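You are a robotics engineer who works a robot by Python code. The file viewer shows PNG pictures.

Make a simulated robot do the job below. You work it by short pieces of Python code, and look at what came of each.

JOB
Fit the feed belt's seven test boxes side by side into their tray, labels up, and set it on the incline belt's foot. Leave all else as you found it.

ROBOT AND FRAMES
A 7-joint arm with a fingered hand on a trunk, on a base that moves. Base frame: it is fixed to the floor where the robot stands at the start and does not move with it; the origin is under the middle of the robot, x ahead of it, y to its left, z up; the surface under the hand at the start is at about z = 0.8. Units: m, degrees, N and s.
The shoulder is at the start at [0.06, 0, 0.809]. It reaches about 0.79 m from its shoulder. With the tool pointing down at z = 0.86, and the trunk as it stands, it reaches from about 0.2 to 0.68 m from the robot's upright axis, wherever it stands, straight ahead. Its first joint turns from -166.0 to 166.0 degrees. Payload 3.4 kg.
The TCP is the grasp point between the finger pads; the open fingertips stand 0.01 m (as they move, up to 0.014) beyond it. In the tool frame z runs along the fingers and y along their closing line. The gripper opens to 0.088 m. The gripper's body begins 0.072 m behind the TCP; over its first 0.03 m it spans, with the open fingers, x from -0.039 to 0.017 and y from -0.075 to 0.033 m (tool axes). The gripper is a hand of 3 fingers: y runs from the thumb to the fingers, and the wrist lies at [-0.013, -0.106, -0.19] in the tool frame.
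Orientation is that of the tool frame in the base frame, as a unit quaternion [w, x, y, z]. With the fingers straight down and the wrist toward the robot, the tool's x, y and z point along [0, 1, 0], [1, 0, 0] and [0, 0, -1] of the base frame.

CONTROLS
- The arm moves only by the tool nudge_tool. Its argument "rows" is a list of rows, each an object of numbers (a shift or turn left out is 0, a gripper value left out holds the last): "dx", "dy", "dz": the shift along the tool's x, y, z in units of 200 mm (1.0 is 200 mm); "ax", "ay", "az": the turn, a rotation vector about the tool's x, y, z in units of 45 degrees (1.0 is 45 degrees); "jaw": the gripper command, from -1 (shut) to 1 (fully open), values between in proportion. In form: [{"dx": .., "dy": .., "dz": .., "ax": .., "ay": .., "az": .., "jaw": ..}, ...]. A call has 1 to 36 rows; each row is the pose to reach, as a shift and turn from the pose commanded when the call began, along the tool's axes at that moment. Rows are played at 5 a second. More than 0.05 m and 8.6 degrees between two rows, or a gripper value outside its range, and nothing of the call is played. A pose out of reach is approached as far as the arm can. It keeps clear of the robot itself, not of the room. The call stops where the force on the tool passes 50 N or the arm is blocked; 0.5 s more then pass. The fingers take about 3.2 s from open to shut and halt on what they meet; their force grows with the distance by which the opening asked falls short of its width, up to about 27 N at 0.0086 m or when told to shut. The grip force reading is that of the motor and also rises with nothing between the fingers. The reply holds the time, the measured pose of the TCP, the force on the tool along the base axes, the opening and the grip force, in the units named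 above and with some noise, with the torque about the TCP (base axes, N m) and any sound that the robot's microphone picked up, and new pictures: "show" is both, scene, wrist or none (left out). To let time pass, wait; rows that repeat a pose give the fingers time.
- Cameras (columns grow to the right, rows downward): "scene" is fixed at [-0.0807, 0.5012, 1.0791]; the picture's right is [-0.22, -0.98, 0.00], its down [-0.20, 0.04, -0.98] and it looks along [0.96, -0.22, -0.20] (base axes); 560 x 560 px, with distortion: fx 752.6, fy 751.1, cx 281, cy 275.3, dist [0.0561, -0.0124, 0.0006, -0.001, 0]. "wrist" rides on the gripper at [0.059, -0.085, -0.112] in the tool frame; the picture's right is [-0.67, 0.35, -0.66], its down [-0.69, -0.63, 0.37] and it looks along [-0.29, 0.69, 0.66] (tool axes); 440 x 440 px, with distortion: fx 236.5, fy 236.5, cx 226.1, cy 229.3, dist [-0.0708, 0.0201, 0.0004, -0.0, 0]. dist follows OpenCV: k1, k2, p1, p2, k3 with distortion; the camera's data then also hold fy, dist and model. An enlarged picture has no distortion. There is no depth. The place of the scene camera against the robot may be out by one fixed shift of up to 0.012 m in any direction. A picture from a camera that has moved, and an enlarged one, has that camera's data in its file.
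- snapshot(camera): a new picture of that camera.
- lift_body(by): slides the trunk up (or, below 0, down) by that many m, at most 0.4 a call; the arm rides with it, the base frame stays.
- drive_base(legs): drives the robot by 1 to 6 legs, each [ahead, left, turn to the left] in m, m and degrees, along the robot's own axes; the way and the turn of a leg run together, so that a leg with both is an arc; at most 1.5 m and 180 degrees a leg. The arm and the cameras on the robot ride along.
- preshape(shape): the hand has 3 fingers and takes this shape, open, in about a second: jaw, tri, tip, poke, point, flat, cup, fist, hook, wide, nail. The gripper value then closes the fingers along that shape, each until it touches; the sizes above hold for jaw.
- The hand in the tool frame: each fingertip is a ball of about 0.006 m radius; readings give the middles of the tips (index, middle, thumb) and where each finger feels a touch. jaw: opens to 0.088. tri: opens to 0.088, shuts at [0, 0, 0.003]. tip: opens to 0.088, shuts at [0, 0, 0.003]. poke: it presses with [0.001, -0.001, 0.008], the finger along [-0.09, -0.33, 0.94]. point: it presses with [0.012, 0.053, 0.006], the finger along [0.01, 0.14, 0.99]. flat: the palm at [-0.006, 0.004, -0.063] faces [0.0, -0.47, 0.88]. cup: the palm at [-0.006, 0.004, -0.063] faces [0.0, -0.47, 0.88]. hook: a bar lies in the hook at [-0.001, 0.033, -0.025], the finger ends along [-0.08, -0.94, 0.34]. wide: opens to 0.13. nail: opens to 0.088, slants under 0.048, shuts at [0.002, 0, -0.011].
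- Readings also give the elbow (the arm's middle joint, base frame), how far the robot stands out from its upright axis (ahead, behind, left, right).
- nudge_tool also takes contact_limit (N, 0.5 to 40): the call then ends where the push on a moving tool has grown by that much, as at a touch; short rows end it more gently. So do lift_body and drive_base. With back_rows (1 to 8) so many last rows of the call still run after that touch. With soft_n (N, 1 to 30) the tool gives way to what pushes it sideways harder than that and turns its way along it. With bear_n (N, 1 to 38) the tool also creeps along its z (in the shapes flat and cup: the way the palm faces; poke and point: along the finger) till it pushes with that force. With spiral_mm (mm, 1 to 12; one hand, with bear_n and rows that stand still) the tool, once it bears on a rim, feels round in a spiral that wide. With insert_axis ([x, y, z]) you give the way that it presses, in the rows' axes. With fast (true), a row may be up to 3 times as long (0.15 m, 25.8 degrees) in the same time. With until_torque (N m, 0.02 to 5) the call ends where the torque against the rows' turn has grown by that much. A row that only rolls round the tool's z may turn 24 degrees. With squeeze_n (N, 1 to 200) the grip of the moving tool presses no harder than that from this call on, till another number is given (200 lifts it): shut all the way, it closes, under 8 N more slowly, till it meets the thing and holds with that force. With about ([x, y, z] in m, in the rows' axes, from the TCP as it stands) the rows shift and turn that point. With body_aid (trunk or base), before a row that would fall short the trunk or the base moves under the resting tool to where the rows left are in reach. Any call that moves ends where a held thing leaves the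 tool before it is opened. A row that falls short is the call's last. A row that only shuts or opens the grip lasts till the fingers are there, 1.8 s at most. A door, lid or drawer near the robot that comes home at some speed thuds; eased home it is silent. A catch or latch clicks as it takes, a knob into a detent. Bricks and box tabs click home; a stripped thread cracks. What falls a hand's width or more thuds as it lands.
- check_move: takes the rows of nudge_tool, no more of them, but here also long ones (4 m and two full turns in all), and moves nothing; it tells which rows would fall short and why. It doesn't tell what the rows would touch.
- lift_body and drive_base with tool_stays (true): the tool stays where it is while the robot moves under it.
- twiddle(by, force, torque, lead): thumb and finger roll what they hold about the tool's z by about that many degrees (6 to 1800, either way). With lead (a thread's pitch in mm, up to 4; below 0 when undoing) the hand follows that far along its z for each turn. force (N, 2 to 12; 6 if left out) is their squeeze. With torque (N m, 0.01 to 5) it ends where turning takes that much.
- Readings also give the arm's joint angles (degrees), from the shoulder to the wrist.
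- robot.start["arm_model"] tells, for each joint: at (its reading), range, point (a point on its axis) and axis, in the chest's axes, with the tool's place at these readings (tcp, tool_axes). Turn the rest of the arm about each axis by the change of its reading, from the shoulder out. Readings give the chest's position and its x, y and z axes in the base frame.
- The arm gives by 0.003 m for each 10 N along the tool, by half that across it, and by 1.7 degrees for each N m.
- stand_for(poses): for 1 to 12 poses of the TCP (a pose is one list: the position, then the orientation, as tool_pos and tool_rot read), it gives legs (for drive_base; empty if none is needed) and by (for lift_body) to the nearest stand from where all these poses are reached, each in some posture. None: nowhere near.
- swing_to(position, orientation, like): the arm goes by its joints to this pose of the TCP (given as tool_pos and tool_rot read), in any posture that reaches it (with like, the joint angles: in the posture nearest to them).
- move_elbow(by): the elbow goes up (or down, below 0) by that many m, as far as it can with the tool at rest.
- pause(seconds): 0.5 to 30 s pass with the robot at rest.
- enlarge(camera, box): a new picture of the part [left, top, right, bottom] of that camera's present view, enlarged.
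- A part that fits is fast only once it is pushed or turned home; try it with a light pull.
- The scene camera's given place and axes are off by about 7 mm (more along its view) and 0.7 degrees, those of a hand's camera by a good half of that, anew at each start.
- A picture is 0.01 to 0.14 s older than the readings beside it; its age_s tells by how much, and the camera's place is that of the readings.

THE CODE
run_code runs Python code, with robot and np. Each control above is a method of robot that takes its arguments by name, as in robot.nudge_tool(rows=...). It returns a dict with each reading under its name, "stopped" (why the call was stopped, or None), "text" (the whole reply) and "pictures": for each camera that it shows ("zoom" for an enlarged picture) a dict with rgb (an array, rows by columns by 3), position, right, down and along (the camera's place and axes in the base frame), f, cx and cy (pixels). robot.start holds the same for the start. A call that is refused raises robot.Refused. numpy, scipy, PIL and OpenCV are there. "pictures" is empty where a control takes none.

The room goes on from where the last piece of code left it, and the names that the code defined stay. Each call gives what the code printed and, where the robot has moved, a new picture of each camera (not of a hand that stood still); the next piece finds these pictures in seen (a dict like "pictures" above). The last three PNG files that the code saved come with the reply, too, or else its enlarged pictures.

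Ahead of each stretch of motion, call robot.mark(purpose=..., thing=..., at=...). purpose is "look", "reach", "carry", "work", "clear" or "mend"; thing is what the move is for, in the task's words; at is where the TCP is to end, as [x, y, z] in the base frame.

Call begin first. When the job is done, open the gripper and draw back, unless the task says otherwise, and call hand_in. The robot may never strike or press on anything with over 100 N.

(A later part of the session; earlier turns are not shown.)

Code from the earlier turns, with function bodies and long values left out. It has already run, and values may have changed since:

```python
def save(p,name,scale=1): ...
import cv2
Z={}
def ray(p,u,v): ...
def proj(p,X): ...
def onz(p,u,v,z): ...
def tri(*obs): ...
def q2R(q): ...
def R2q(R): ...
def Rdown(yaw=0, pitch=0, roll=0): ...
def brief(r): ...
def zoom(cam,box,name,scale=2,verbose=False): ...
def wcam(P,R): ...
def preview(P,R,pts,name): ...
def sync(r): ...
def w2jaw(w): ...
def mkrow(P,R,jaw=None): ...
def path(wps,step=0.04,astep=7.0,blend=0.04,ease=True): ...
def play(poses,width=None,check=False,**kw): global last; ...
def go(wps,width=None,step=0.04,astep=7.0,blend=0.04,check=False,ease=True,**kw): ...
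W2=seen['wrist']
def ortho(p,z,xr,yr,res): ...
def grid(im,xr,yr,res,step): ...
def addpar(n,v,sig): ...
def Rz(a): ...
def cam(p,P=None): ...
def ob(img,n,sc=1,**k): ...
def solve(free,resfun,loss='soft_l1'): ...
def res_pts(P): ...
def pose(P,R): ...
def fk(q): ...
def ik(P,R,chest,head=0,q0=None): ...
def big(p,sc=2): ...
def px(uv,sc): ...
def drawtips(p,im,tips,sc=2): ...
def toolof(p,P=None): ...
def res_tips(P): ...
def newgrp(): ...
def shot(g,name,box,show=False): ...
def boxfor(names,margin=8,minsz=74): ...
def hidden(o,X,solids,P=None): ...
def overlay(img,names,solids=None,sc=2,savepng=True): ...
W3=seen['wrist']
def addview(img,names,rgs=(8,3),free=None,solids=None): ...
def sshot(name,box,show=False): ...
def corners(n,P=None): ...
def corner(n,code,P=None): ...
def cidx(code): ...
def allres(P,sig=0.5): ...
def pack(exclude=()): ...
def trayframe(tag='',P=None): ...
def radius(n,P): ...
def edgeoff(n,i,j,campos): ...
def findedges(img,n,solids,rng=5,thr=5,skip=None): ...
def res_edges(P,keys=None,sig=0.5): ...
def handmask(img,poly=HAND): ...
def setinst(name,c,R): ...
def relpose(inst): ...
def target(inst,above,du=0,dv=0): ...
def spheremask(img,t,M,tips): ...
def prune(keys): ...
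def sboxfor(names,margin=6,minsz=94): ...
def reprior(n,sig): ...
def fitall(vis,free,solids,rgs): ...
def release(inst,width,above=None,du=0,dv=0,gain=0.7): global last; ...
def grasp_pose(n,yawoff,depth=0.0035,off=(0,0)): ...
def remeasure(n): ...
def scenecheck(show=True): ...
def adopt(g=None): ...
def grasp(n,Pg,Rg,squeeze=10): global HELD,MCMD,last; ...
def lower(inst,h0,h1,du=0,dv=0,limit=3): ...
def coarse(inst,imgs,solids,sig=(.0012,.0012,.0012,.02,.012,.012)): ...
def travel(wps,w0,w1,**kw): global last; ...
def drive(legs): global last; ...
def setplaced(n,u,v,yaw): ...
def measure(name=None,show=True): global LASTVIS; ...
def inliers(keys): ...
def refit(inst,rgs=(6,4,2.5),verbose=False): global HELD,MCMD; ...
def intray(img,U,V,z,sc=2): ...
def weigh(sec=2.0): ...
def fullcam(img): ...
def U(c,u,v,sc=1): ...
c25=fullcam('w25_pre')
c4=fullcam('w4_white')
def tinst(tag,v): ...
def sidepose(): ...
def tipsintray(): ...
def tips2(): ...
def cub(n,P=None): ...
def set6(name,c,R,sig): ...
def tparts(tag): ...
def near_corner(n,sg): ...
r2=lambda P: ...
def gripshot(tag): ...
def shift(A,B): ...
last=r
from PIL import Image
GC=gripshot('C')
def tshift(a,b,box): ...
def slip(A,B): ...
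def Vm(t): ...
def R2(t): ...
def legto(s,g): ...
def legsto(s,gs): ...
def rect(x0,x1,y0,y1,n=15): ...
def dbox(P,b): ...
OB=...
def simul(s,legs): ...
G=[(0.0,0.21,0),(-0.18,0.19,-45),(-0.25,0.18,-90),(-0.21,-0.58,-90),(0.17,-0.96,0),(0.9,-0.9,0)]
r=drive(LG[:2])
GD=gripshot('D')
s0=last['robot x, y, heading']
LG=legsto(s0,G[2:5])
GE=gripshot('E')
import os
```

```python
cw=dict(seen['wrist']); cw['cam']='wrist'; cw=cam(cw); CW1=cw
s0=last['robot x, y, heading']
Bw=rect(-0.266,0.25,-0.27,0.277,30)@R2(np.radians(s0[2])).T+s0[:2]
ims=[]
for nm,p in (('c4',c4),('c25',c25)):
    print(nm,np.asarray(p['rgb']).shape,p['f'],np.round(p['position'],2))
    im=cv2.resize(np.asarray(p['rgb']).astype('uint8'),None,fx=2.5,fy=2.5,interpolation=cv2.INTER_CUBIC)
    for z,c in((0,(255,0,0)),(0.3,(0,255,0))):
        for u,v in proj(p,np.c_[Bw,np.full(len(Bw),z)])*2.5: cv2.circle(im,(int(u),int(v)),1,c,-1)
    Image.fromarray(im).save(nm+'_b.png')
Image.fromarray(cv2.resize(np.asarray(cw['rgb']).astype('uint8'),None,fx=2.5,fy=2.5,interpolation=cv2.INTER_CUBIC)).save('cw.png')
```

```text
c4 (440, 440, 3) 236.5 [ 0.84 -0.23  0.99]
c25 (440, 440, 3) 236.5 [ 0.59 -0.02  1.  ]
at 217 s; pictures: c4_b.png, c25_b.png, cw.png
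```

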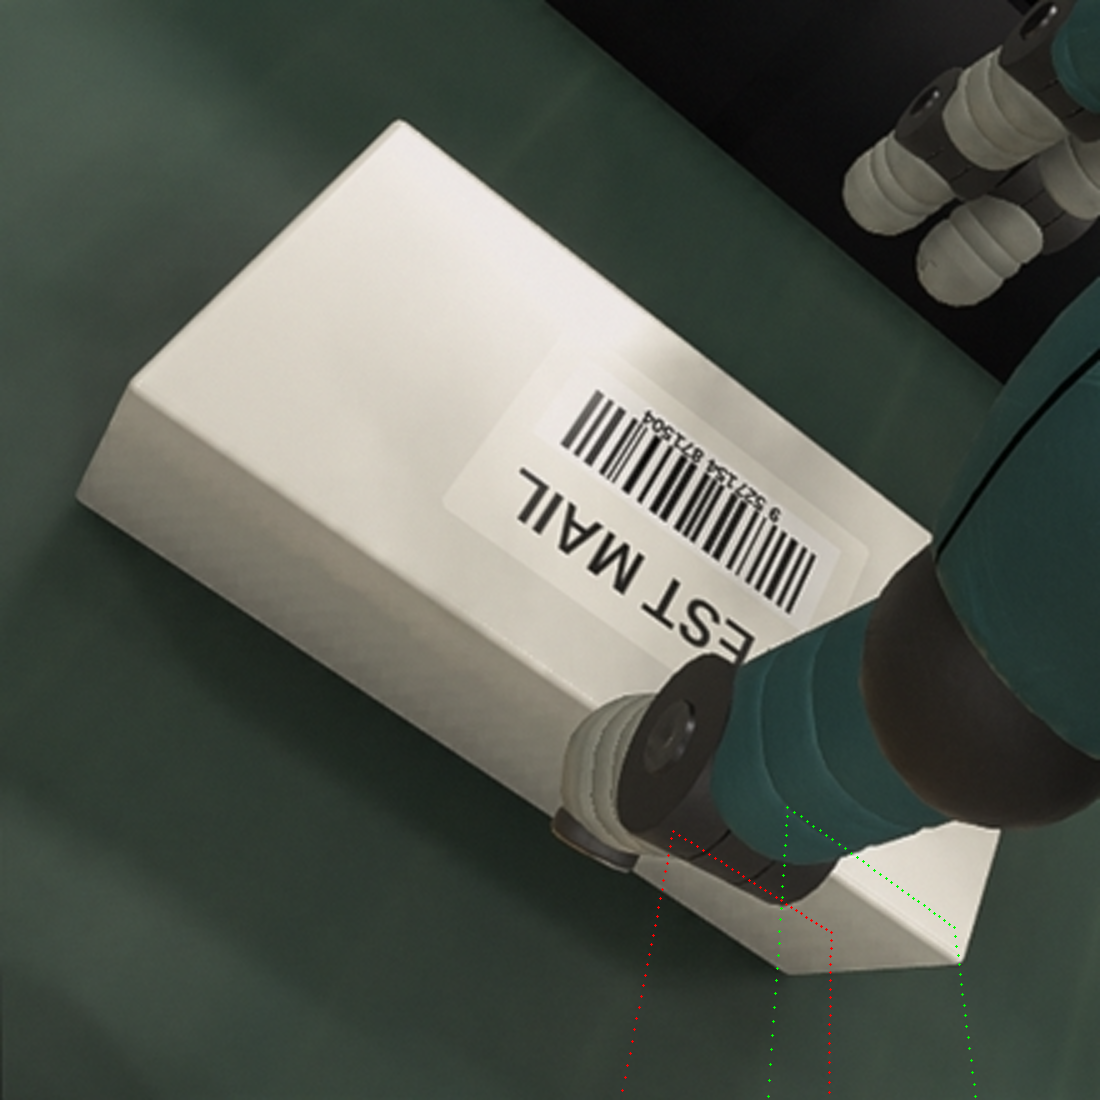

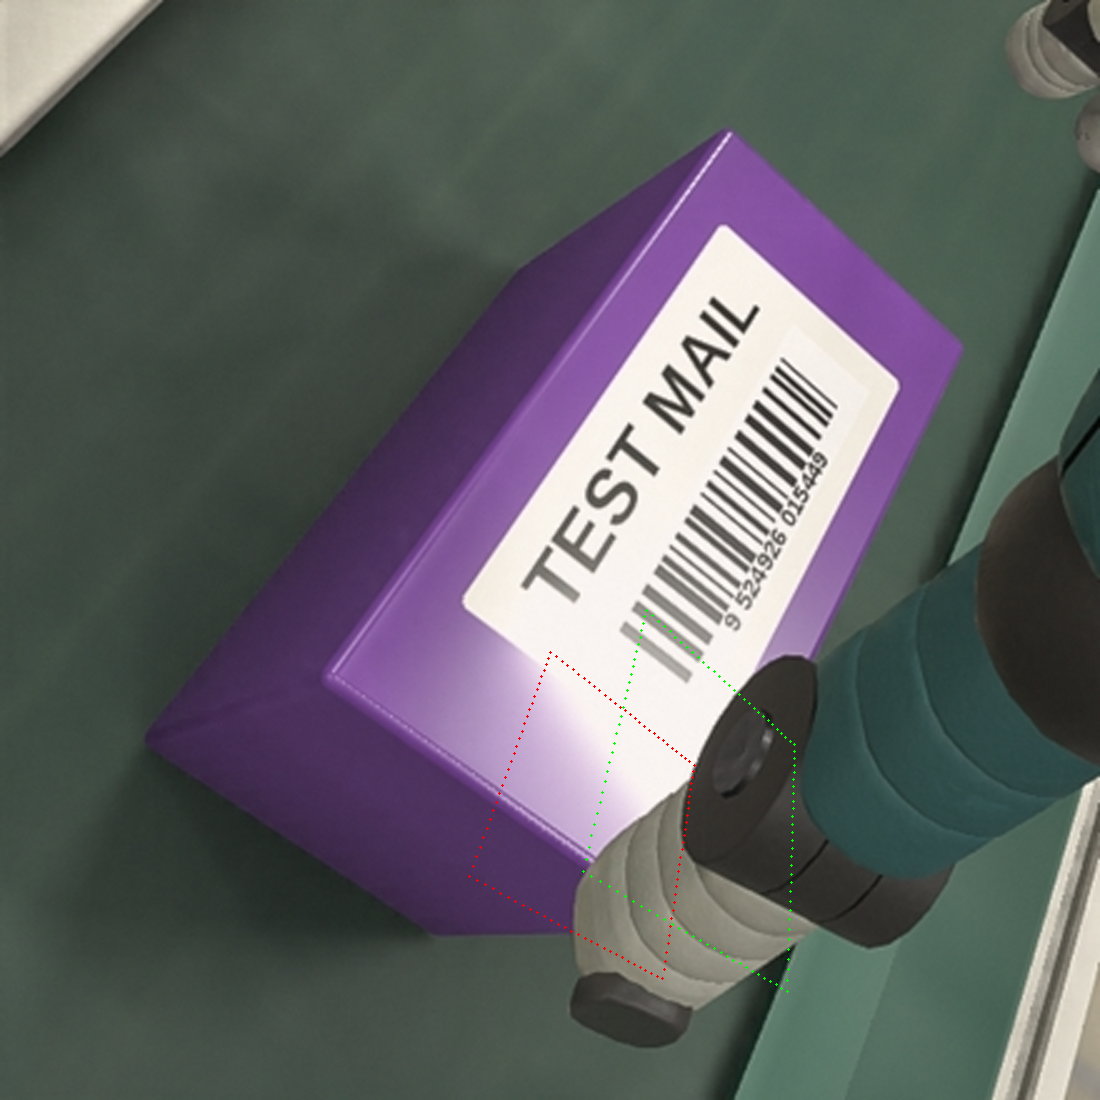

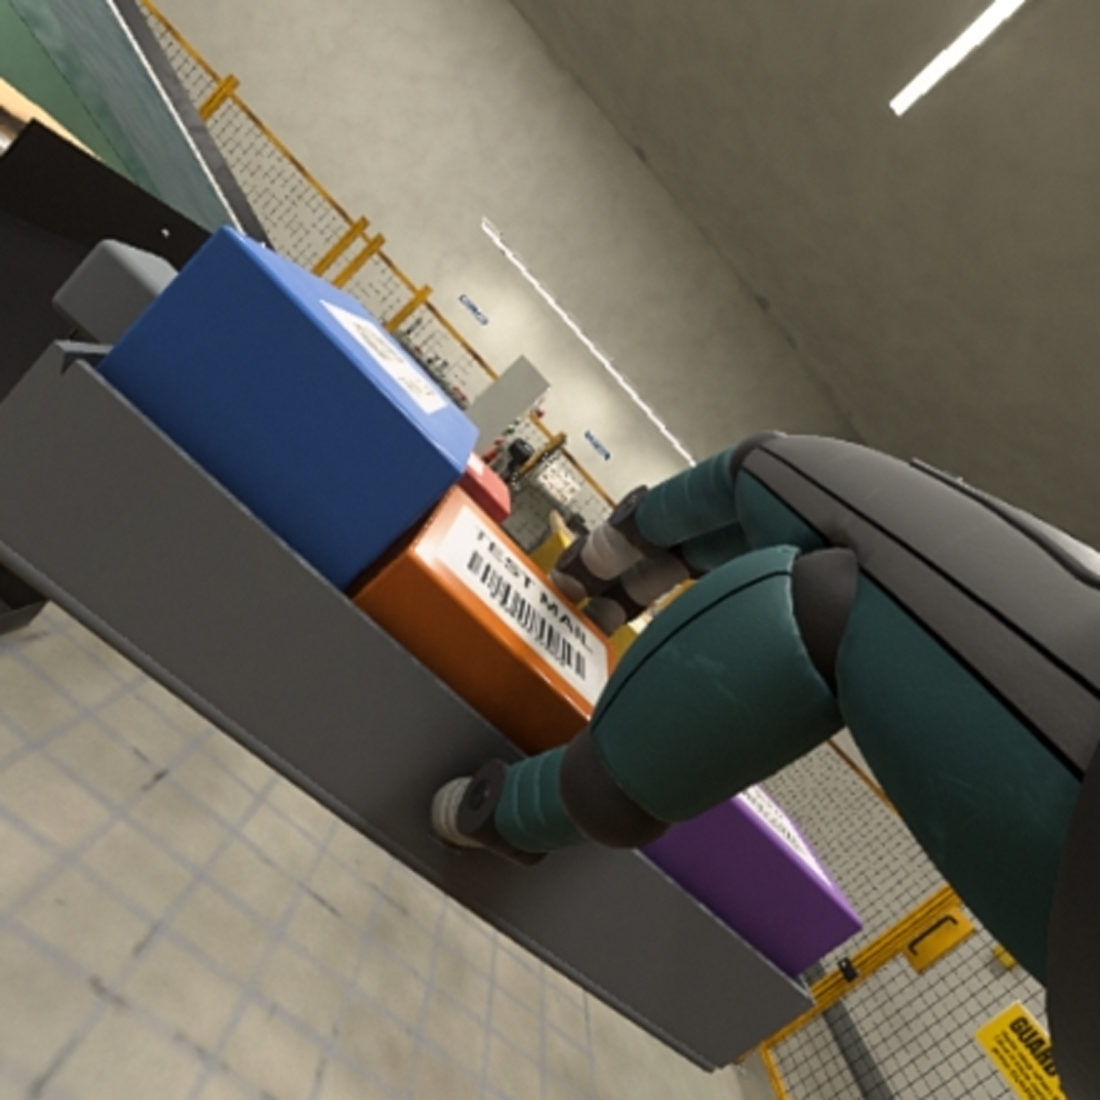

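```python
def upright(p,az,el,fov=100,n=900):
    a,e=np.radians([az,el]); al=np.array([np.cos(a)*np.cos(e),np.sin(a)*np.cos(e),np.sin(e)]); ri=np.array([np.sin(a),-np.cos(a),0]); dn=np.cross(al,ri)
    f=n/2/np.tan(np.radians(fov/2)); u,v=np.meshgrid(np.arange(n)-n/2,np.arange(n)-n/2)
    D=al+u.reshape(-1,1)/f*ri+v.reshape(-1,1)/f*dn
    ps=p if isinstance(p,list) else [p]; out=np.zeros((n,n,3),'uint8')
    for q in ps:
        uv=proj(q,np.array(q['position'])+D); ok=(D@q['along'])/np.linalg.norm(D,axis=1)>0.45
        H,W=np.asarray(q['rgb']).shape[:2]; ok&=(uv[:,0]>=0)&(uv[:,0]<=W-1)&(uv[:,1]>=0)&(uv[:,1]<=H-1)
        im=cv2.remap(np.asarray(q['rgb']).astype('uint8'),uv[:,0].reshape(n,n).astype('float32'),uv[:,1].reshape(n,n).astype('float32'),cv2.INTER_CUBIC)
        out[ok.reshape(n,n)]=im[ok.reshape(n,n)]
    return dict(rgb=out,position=np.array(ps[0]['position']),right=ri,down=dn,along=al,f=f,cx=n/2,cy=n/2)
def floorgrid(U,z=0,xs=np.arange(-1.5,3.01,0.5),ys=np.arange(-3,1.01,0.5)):
    im=U['rgb'].copy()
    for x in xs:
        for y in ys:
            X=np.array([x,y,z])
            if (X-U['position'])@U['along']>0.05:
                u,v=proj(U,X)[0]
                if 0<u<im.shape[1] and 0<v<im.shape[0]:
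                    cv2.circle(im,(int(u),int(v)),2,(255,0,0),-1); cv2.putText(im,f'{x:.1f},{y:.1f}',(int(u)+3,int(v)),0,0.35,(255,0,0),1)
    return im
U1=upright(cw,-15,-20,120); Image.fromarray(floorgrid(U1)).save('u1.png')
print('fence foot',onz(cw,745/2.5,1062/2.5,0))
for nm,p in(('W2',W2),('W3',W3)): print(nm,p.get('cam'),p.get('grp'),p['position'],p['along'])
U2=upright([cam(W2),cam(Z['w2_floor']),cam(Z['w2_base'])],-90,-35,120); im=floorgrid(U2)
for u,v in proj(U2,np.c_[Bw,np.zeros(len(Bw))]): cv2.circle(im,(int(u),int(v)),1,(0,255,0),-1)
Image.fromarray(im).save('u2.png')
print(sorted(os.listdir('pics'))[:30],len(os.listdir('pics')))
```

```text
fence foot [ 1.6923 -3.3177  0.    ]
W2 wrist w2 [ 0.3929 -0.0881  1.2415] [ 0.4807 -0.5735 -0.6633]
W3 wrist w3 [ 0.5419 -0.1902  1.2429] [ 0.4798 -0.575  -0.6626]
['000_scene.json', '000_scene.png', '000_wrist.json', '000_wrist.png', '001_scene.json', '001_scene.png', '001_wrist.json', '001_wrist.png', '002_zoom.json', '002_zoom.png', '003_zoom.json', '003_zoom.png', '004_zoom.json', '004_zoom.png', '005_zoom.json', '005_zoom.png', '006_zoom.json', '006_zoom.png', '007_zoom.json', '007_zoom.png', '008_zoom.json', '008_zoom.png', '009_zoom.json', '009_zoom.png', '010_zoom.json', '010_zoom.png', '012_scene.json', '012_scene.png', '012_wrist.json', '012_wrist.png'] 680
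at 217 s; pictures: u1.png, u2.png
```

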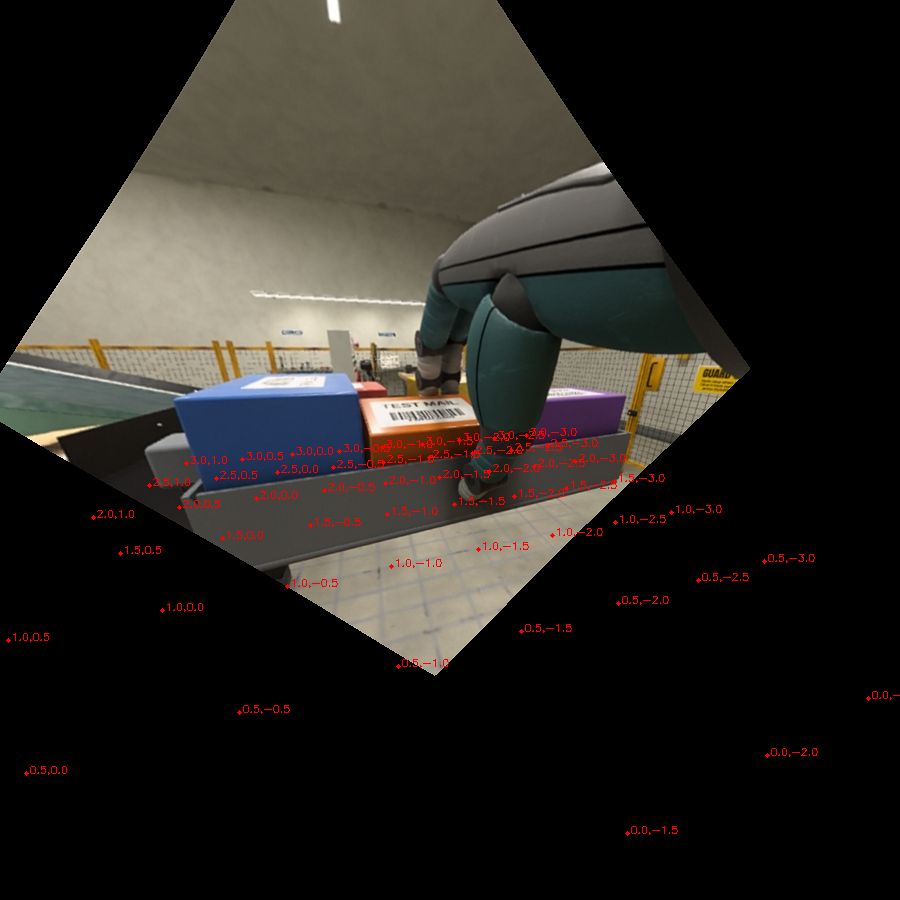

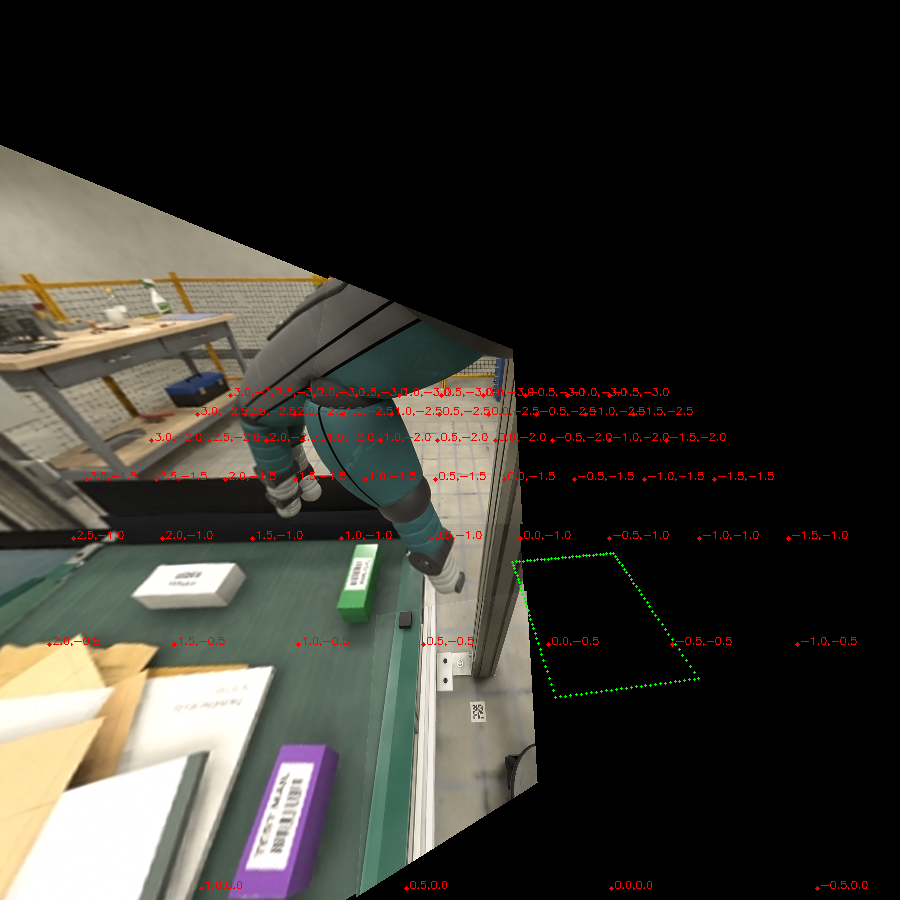

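```python
import json,glob
L=[]
for f in sorted(glob.glob('pics/*_wrist.json')):
    d=json.load(open(f)); d['rgb']=np.array(Image.open(f[:-5]+'.png').convert('RGB')); d['cam']='wrist'; d['name']=f
    q=cam(d); X=np.array([-0.25,-0.95,0.05]); D=X-q['position']
    if D@q['along']/np.linalg.norm(D)>0.5:
        u,v=proj(q,X)[0]
        if 0<u<440 and 0<v<440: print(f,np.round(q['position'],2),np.round(q['along'],2),round(u),round(v)); L.append(q)
seenp=[];ims=[]
for q in L:
    if any(np.linalg.norm(q['position']-s_)<0.005 for s_ in seenp): continue
    seenp.append(q['position']); D=np.array([-0.25,-0.95,0.05])-q['position']
    U=upright(q,np.degrees(np.arctan2(D[1],D[0])),np.degrees(np.arctan2(D[2],np.hypot(*D[:2]))),65,640); im=floorgrid(U,xs=np.arange(-1,0.6,0.5),ys=np.arange(-2,0,0.5))
    for u,v in proj(U,np.c_[Bw,np.zeros(len(Bw))]): cv2.circle(im,(int(u),int(v)),1,(0,255,0),-1)
    cv2.putText(im,q['name'],(5,15),0,0.5,(255,255,0),1); ims.append(im)
while len(ims)%2: ims.append(np.zeros_like(ims[0]))
Image.fromarray(np.vstack([np.hstack(ims[i:i+2]) for i in range(0,len(ims),2)])).save('u3.png')
```

```text
pics/044_wrist.json [ 0.85 -0.23  0.99] [-0.18 -0.7  -0.69] 317 348
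pics/046_wrist.json [ 0.84 -0.23  0.95] [-0.18 -0.7  -0.69] 322 346
pics/210_wrist.json [ 0.59 -0.02  1.  ] [-0.3  -0.69 -0.66] 265 280
at 217 s; pictures: u3.png
```

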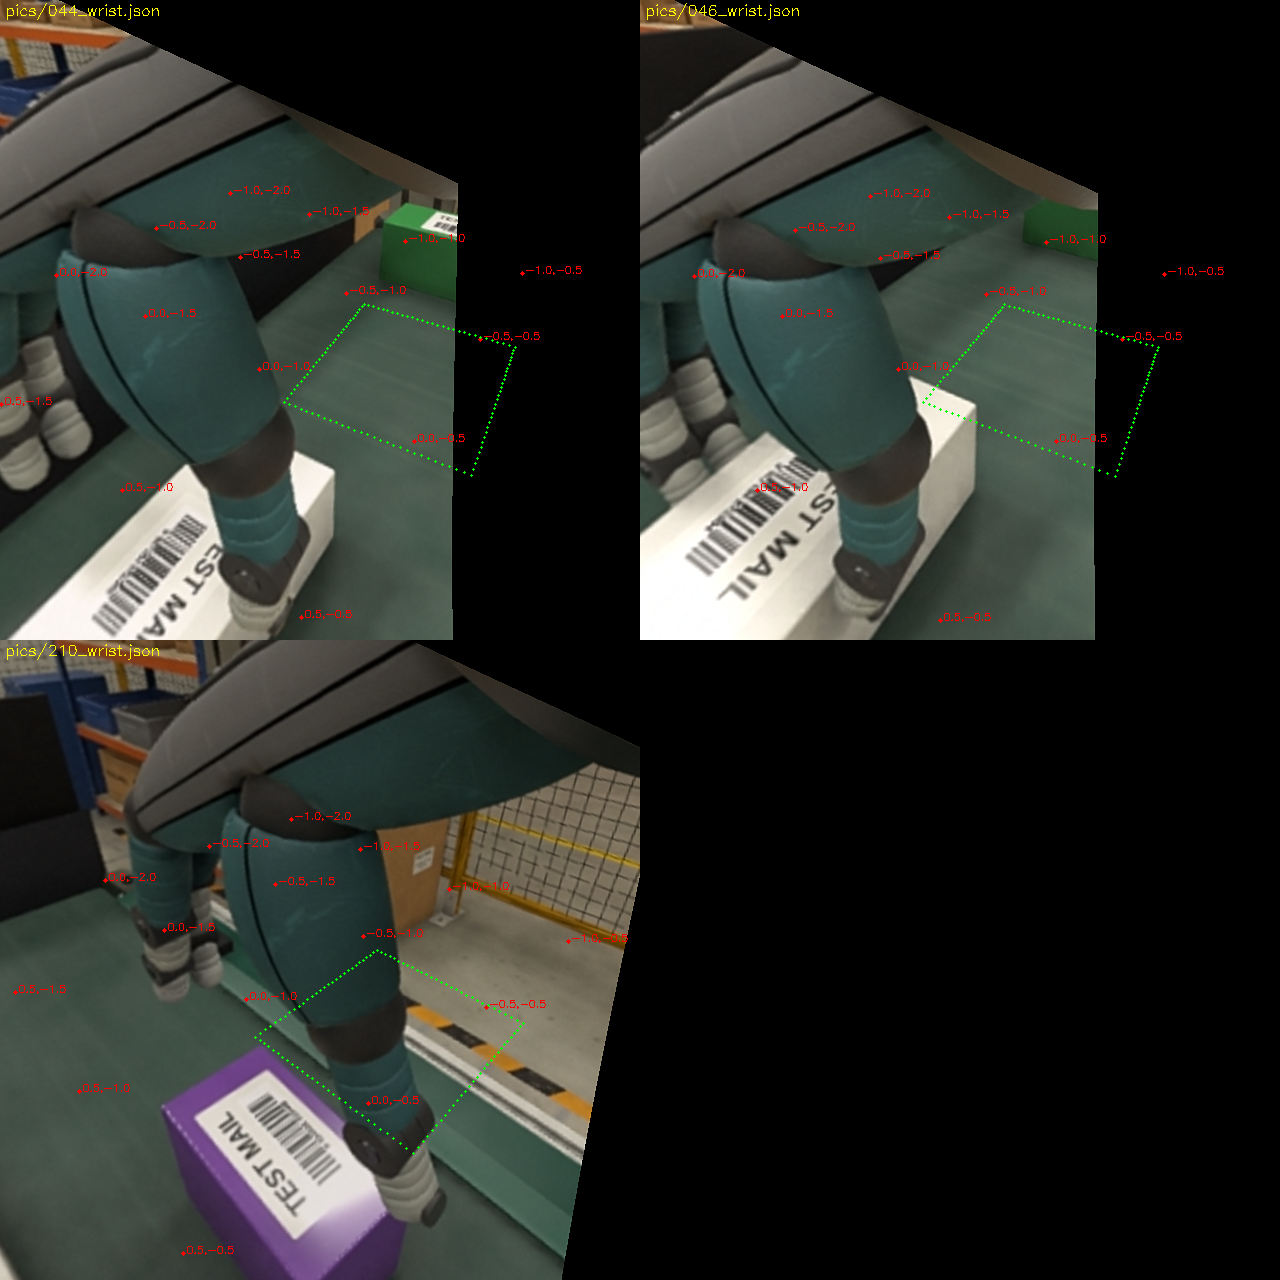

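```python
ims=[]
for q in (L[2],L[0],cam(W2),cam(W3)):
    D=np.array([-0.2,-0.95,0.35])-q['position']
    U=upright(q,np.degrees(np.arctan2(D[1],D[0])),np.degrees(np.arctan2(D[2],np.hypot(*D[:2]))),55,700); im=np.clip(255*(U['rgb']/255.)**0.7,0,255).astype('uint8')
    for x in np.arange(-0.7,0.31,0.1):
        for z in np.arange(0,0.81,0.1):
            u,v=proj(U,[x,-0.93,z])[0]; cv2.circle(im,(int(u),int(v)),1,(255,0,0),-1)
            if z==0: cv2.putText(im,f'{x:.1f}',(int(u),int(v)+12),0,0.35,(255,255,0),1)
    ims.append(im)
Image.fromarray(np.vstack([np.hstack(ims[:2]),np.hstack(ims[2:])])).save('u3.png')
```

```text
at 217 s; pictures: u3.png
```

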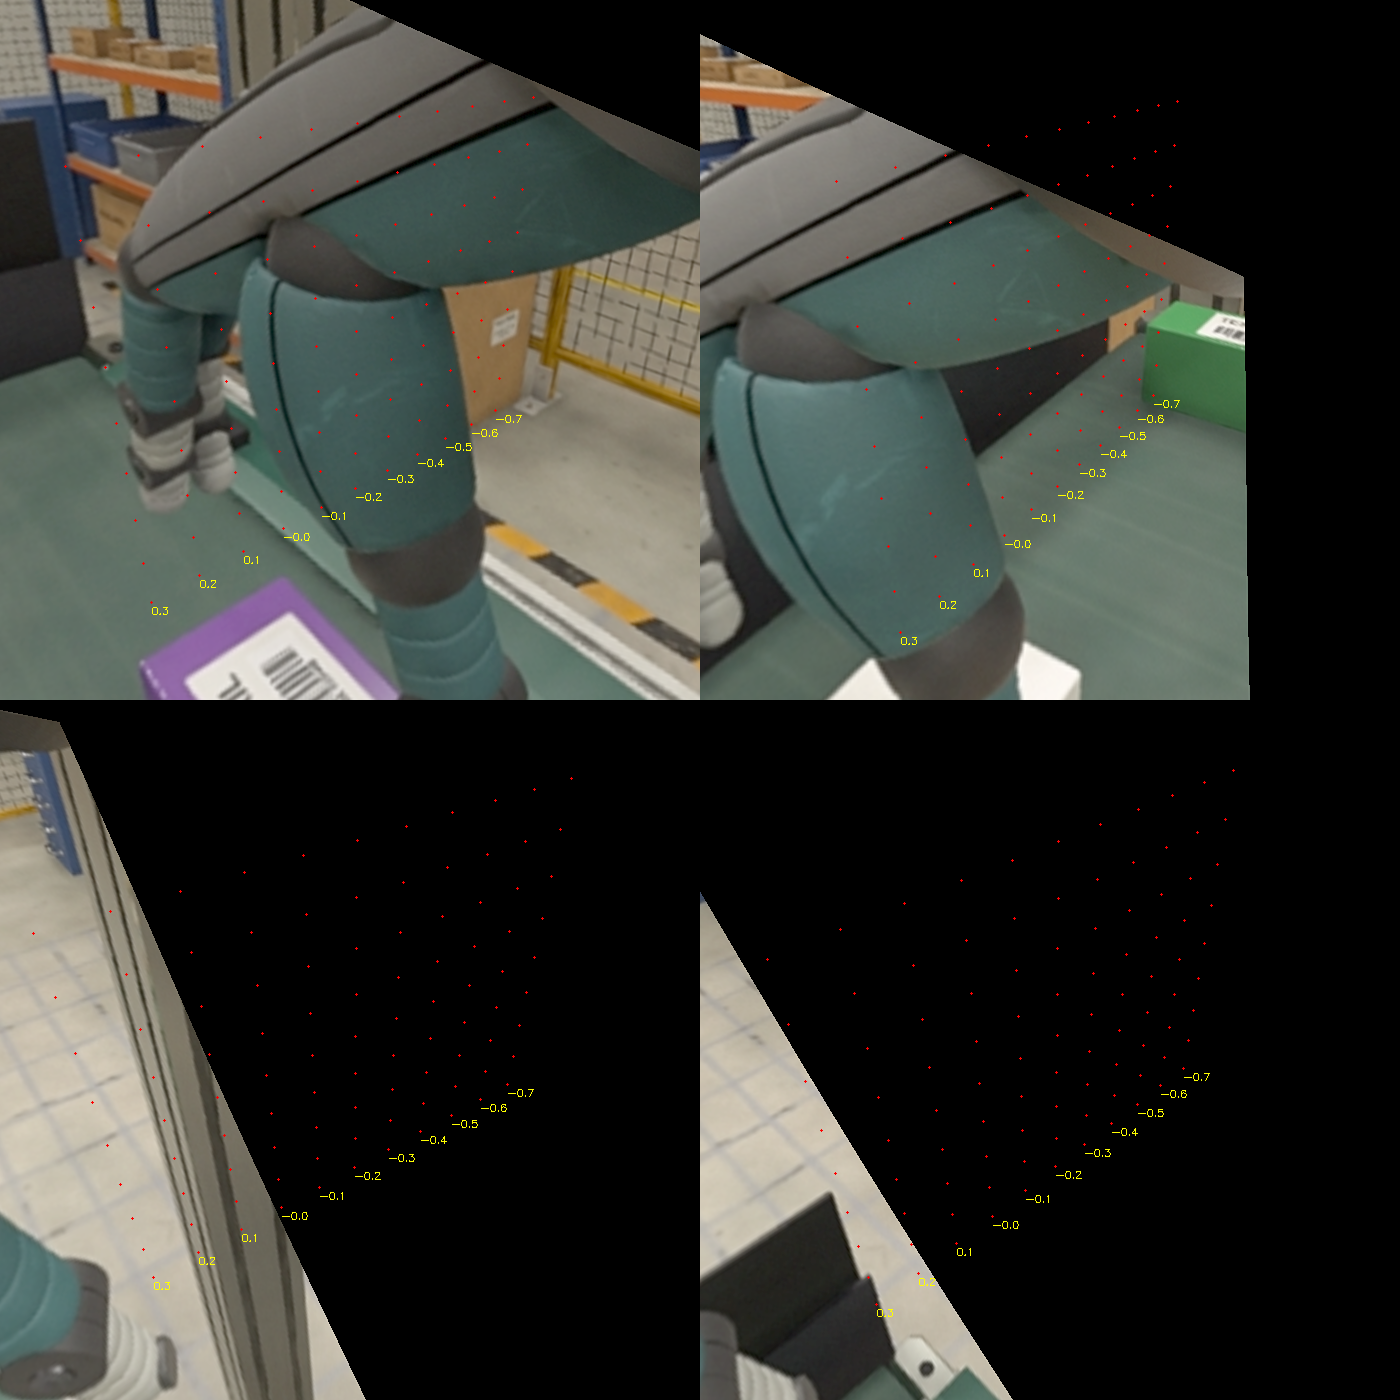

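```python
ims=[]
for q,T,fov in (([cam(W2),cam(Z['w2_floor']),cam(Z['w2_base'])],[0.27,-0.44,0.0],22),([cam(W2),cam(Z['w2_floor']),cam(Z['w2_base'])],[0.27,-0.44,0.8],60),([L[2]],[0.27,-0.44,0.98],30),([L[0]],[0.27,-0.44,0.82],20)):
    D=np.array(T)-q[0]['position']
    U=upright(q,np.degrees(np.arctan2(D[1],D[0])),np.degrees(np.arctan2(D[2],np.hypot(*D[:2]))),fov,640); im=np.clip(255*(U['rgb']/255.)**0.8,0,255).astype('uint8')
    for (x,y),c in zip([(0.23,-0.40),(0.315,-0.40),(0.315,-0.48),(0.23,-0.48)],[(255,0,0),(0,255,0),(0,0,255),(255,0,255)]):
        for z in np.arange(0,1.2,0.02):
            u,v=proj(U,[x,y,z])[0]; cv2.circle(im,(int(u),int(v)),1,c,-1)
    ims.append(im)
Image.fromarray(np.vstack([np.hstack(ims[:2]),np.hstack(ims[2:])])).save('u3.png')
q=L[2]; D=np.array([-0.2,-0.95,0.35])-q['position']
U=upright(q,np.degrees(np.arctan2(D[1],D[0])),np.degrees(np.arctan2(D[2],np.hypot(*D[:2]))),55,700)
for uv in [(522,398),(474,424),(500,522),(690,632),(490,535),(233,345)]: print(uv,onz(U,*uv,0).round(3))
```

```text
(522, 398) [-0.807 -0.923 -0.   ]
(474, 424) [-0.606 -0.926 -0.   ]
(500, 522) [-0.364 -0.648  0.   ]
(690, 632) [-0.396 -0.253  0.   ]
(490, 535) [-0.317 -0.637  0.   ]
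(233, 345) [-0.362 -1.72   0.   ]
at 217 s; pictures: u3.png
```

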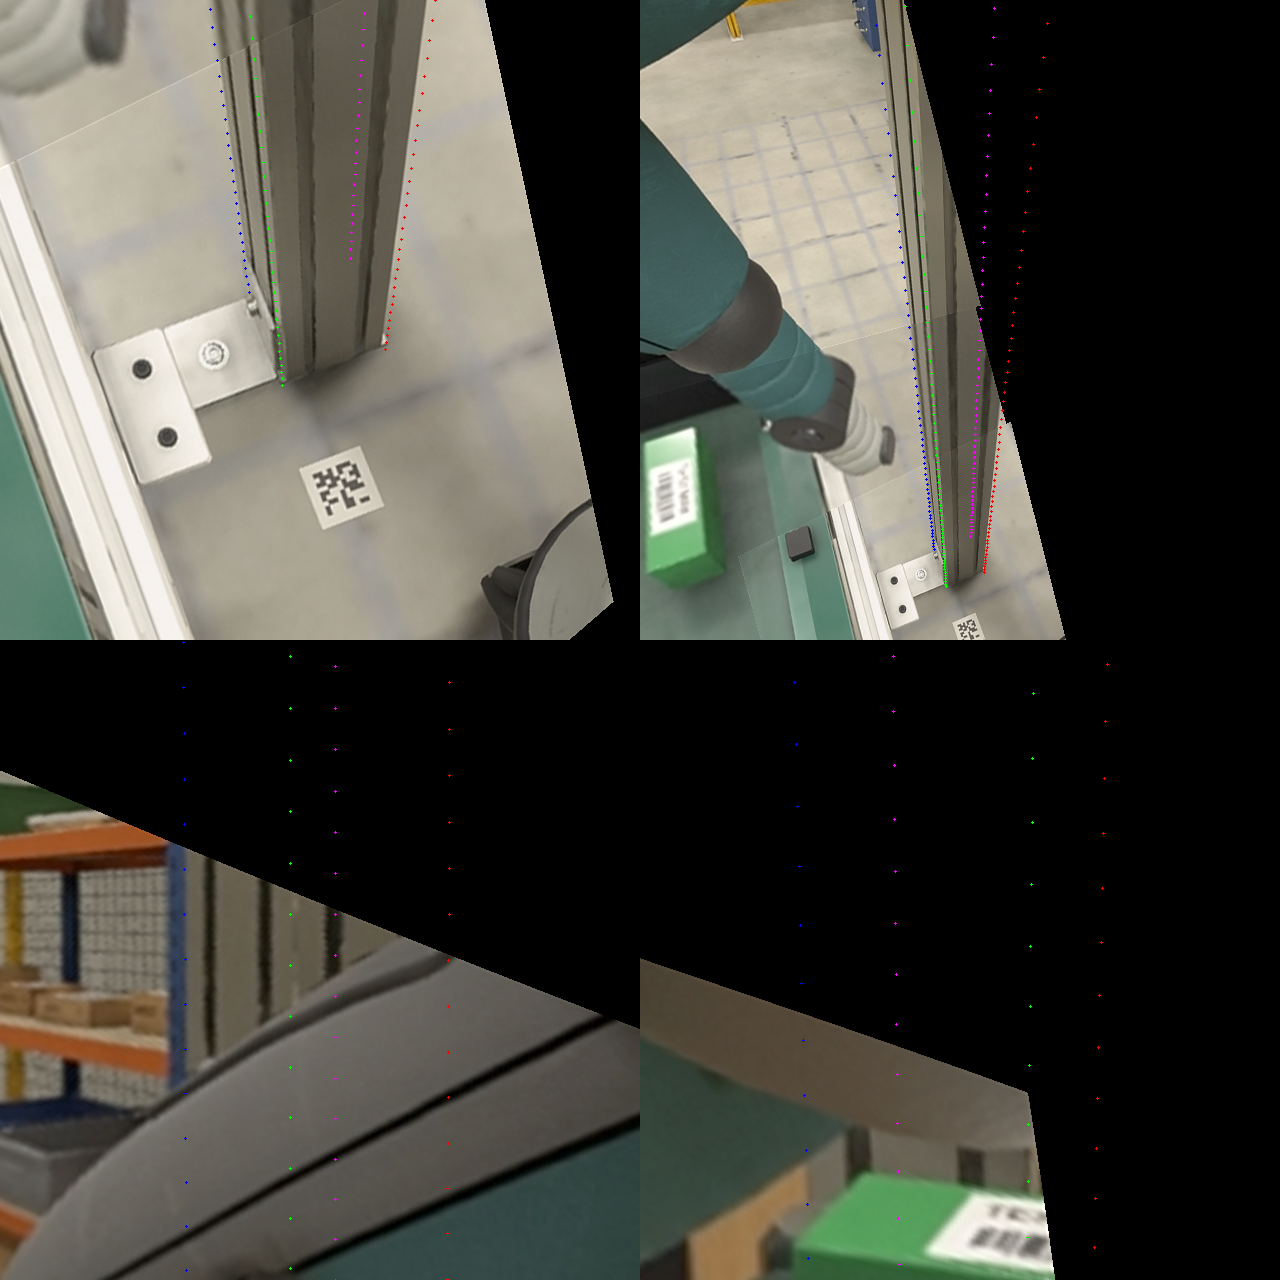

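```python
pc=np.array([0.235,-0.481]); rad=0.335; a0=np.radians(206)
g1=(*(pc+rad*np.array([np.cos(a0),np.sin(a0)])),-64); g2=(0.25,-0.83,0)
s0=last['robot x, y, heading']; LG=legsto(s0,[g1,g2])
aa=np.linspace(0,2*np.pi,72); BASE=0.277*np.c_[np.cos(aa),np.sin(aa)]; OB['card']=(-0.81,-0.28,-1.4,-0.926); OB['postR']=(0.235,0.315,-0.481,-0.40); OB.pop('plate',None)
simul(s0,LG)
robot.mark(purpose='carry',thing='tray with the seven boxes',at=[1.285,-0.27,0.87])
r=drive(LG); print(r['touch'])
GF=gripshot('F'); print(slip(GE,GF),slip(GC,GF))
cw=dict(robot.snapshot(camera='wrist')['pictures']['wrist']); cw['cam']='wrist'; CW2=cam(cw)
Image.fromarray(floorgrid(upright(CW2,70,-15,110))).save('u1.png')
```

```text
[0.0375, 0.1588, 20.6] [ -0.066  -0.628 -64.   ] {'base-postR': 0.058, 'base-card': 0.019}
[0.3954, -0.0041, 64.0] [ 0.25 -0.83  0.  ] {'base-postR': 0.058, 'base-belt': 0.109, 'base-card': 0.068}
stopped stopped in leg 1: the robot was blocked (the scanner: something stands in the base's way); the commanded pose is now the measured one; clock 219.3; tool_pos [0.0091, -1.0515, 1.0305]; tool_rot [0.198, 0.618, 0.724, 0.233]; ft_force [0.2, 0.2, -6.3]; torque [-0.02, 0.38, 0.01]; grip_width 0.0497; grasp_force 26.5; joint angles [63.0, 63.8, 92.1, 101.6, 7.1, 54.7, -81.4]; elbow [-0.3825, -0.8548, 1.1278]; robot x, y, heading [-0.2146, -0.6391, -83.0]; chest position [-0.2137, -0.6372, 1.0091]; stands out [0.505, 0.265, 0.277, 0.278]; 
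Traceback (most recent call last):
  File "code85", line 7, in <module>
    r=drive(LG); print(r['touch'])
  File "code41", line 14, in drive
    if r['stopped']: raise RuntimeError(r['text'])
                     ^^^^^^^^^^^^^^^^^^^^^^^^^^^^^
RuntimeError: clock: 219.3
tool_pos: [0.0091, -1.0515, 1.0305]
tool_rot: [0.198, 0.618, 0.724, 0.233]
ft_force: [0.2, 0.2, -6.3]
torque: [-0.02, 0.38, 0.01]
grip_width: 0.0497
grasp_force: 26.5
shape: jaw
fingertips: [[0.0047, 0.0248, 0.0026], [-0.0089, 0.0249, 0.0029], [-0.0001, -0.035, 0.0029]]
touch: [[0.0058, 0.0232, 0.0012], [-0.0085, 0.0224, 0.0021], [-0.0001, -0.0323, 0.0053]]
joint angles: [63.0, 63.8, 92.1, 101.6, 7.1, 54.7, -81.4]
elbow: [-0.3825, -0.8548, 1.1278]
trunk travel left (down, up): [-0.483, 0.107]
robot x, y, heading: [-0.2146, -0.6391, -83.0]
stands out: [0.505, 0.265, 0.277, 0.278]
chest position: [-0.2137, -0.6372, 1.0091]
chest axes: [[0.1216, -0.9926, -0.0002], [0.9926, 0.1216, -0.0005], [0.0005, -0.0001, 1.0]]
stops so far: 2
stopped in leg 1: the robot was blocked (the scanner: something stands in the base's way); the commanded pose is now the measured one
at 219 s; pictures: scene, wrist
```

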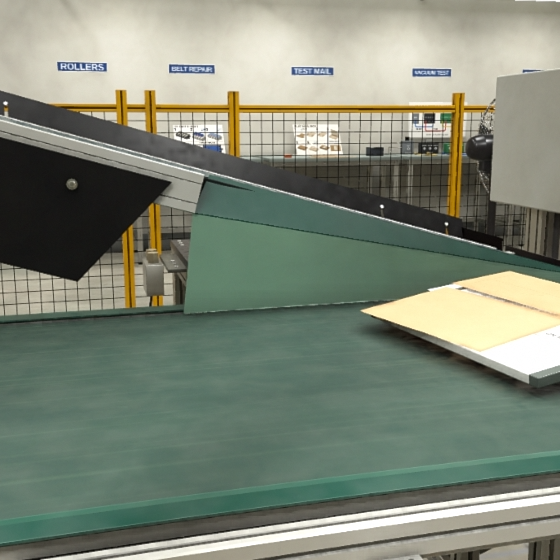

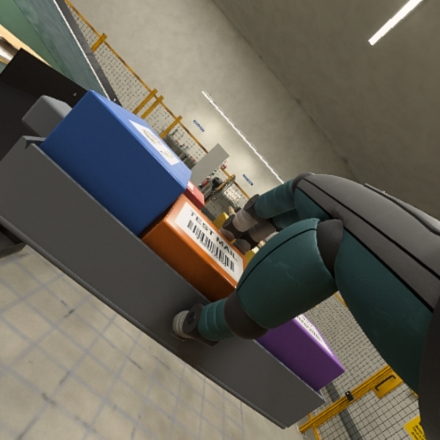

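```python
rad=0.313; a0=np.radians(200)
g1=(*(pc+rad*np.array([np.cos(a0),np.sin(a0)])),-70)
s0=last['robot x, y, heading']; LG=legsto(s0,[g1]); OB['card']=(-0.81,-0.2,-1.4,-0.926)
simul(s0,LG)
robot.mark(purpose='mend',thing='tray with the seven boxes',at=[0.25,-0.95,1.03])
r=drive(LG); print(r['touch'])
GF=gripshot('F'); print(slip(GE,GF),slip(GC,GF))
q=L[2]; D=np.array([-0.36,-1.72,0])-q['position']
U=upright(q,np.degrees(np.arctan2(D[1],D[0])),np.degrees(np.arctan2(D[2],np.hypot(*D[:2]))),20,600)
Image.fromarray(np.clip(255*(U['rgb']/255.)**0.7,0,255).astype('uint8')).save('u3.png')
```

```text
[-0.0134, 0.1634, 13.0] [ -0.059  -0.588 -70.   ] {'base-postR': 0.037, 'base-card': 0.01}
stopped None; clock 225.9; tool_pos [0.2516, -0.9401, 1.0299]; tool_rot [0.17, 0.532, 0.789, 0.255]; ft_force [0.6, -0.6, -6.5]; torque [-0.1, 0.34, 0.03]; grip_width 0.0497; grasp_force 26.9; joint angles [63.0, 63.8, 92.0, 101.6, 7.1, 54.6, -81.4]; elbow [-0.1761, -0.8353, 1.1246]; robot x, y, heading [-0.06, -0.5849, -70.0]; chest position [-0.0605, -0.5854, 1.0092]; stands out [0.505, 0.268, 0.279, 0.276]; 
[[0.005, 0.0225, 0.0015], [-0.0095, 0.0223, 0.0018], [-0.0005, -0.0336, 0.0049]]
[(5, -2, 0.95), (1, -1, 0.95), (-4, 2, 0.86)] [(3, 3, 0.94), (0, 1, 0.87), (-9, 2, 0.84)]
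at 226 s; pictures: scene, wrist, u3.png
```

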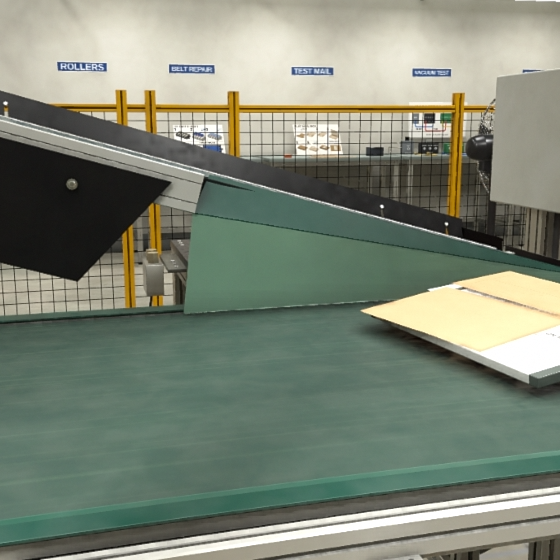

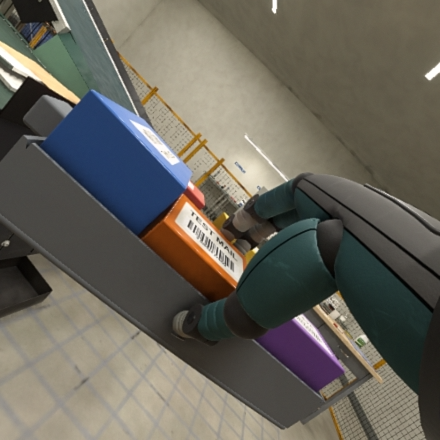

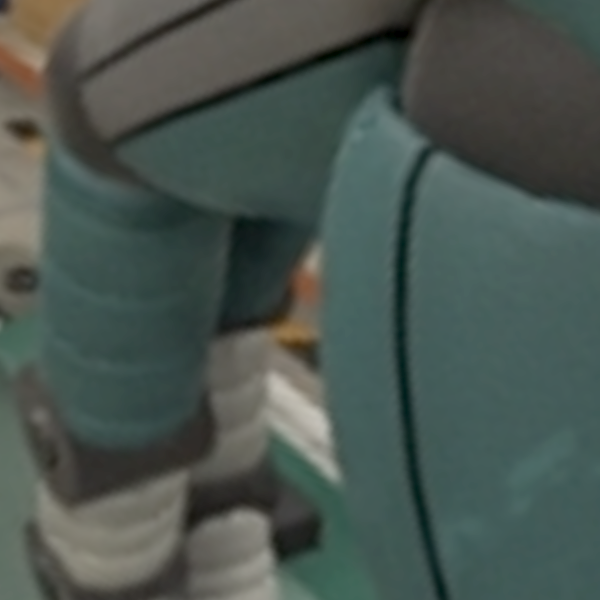

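```python
cw=dict(seen['wrist']); cw['cam']='wrist'; CW2=cam(cw)
g=newgrp(); k=shot(g,'pan',[0,220,110,330],True); k2=shot(g,'end',[0,20,130,150],True)
for uv in [(48,298),(0,318)]: print(uv,onz(CW2,*uv,0).round(3))
Image.fromarray(floorgrid(upright(CW2,10,-20,110))).save('u1.png')
```

```text
(48, 298) [ 1.097 -0.493  0.   ]
(0, 318) [ 0.863 -0.507  0.   ]
at 229 s; pictures: w45_pan.png, w45_end.png, u1.png
```

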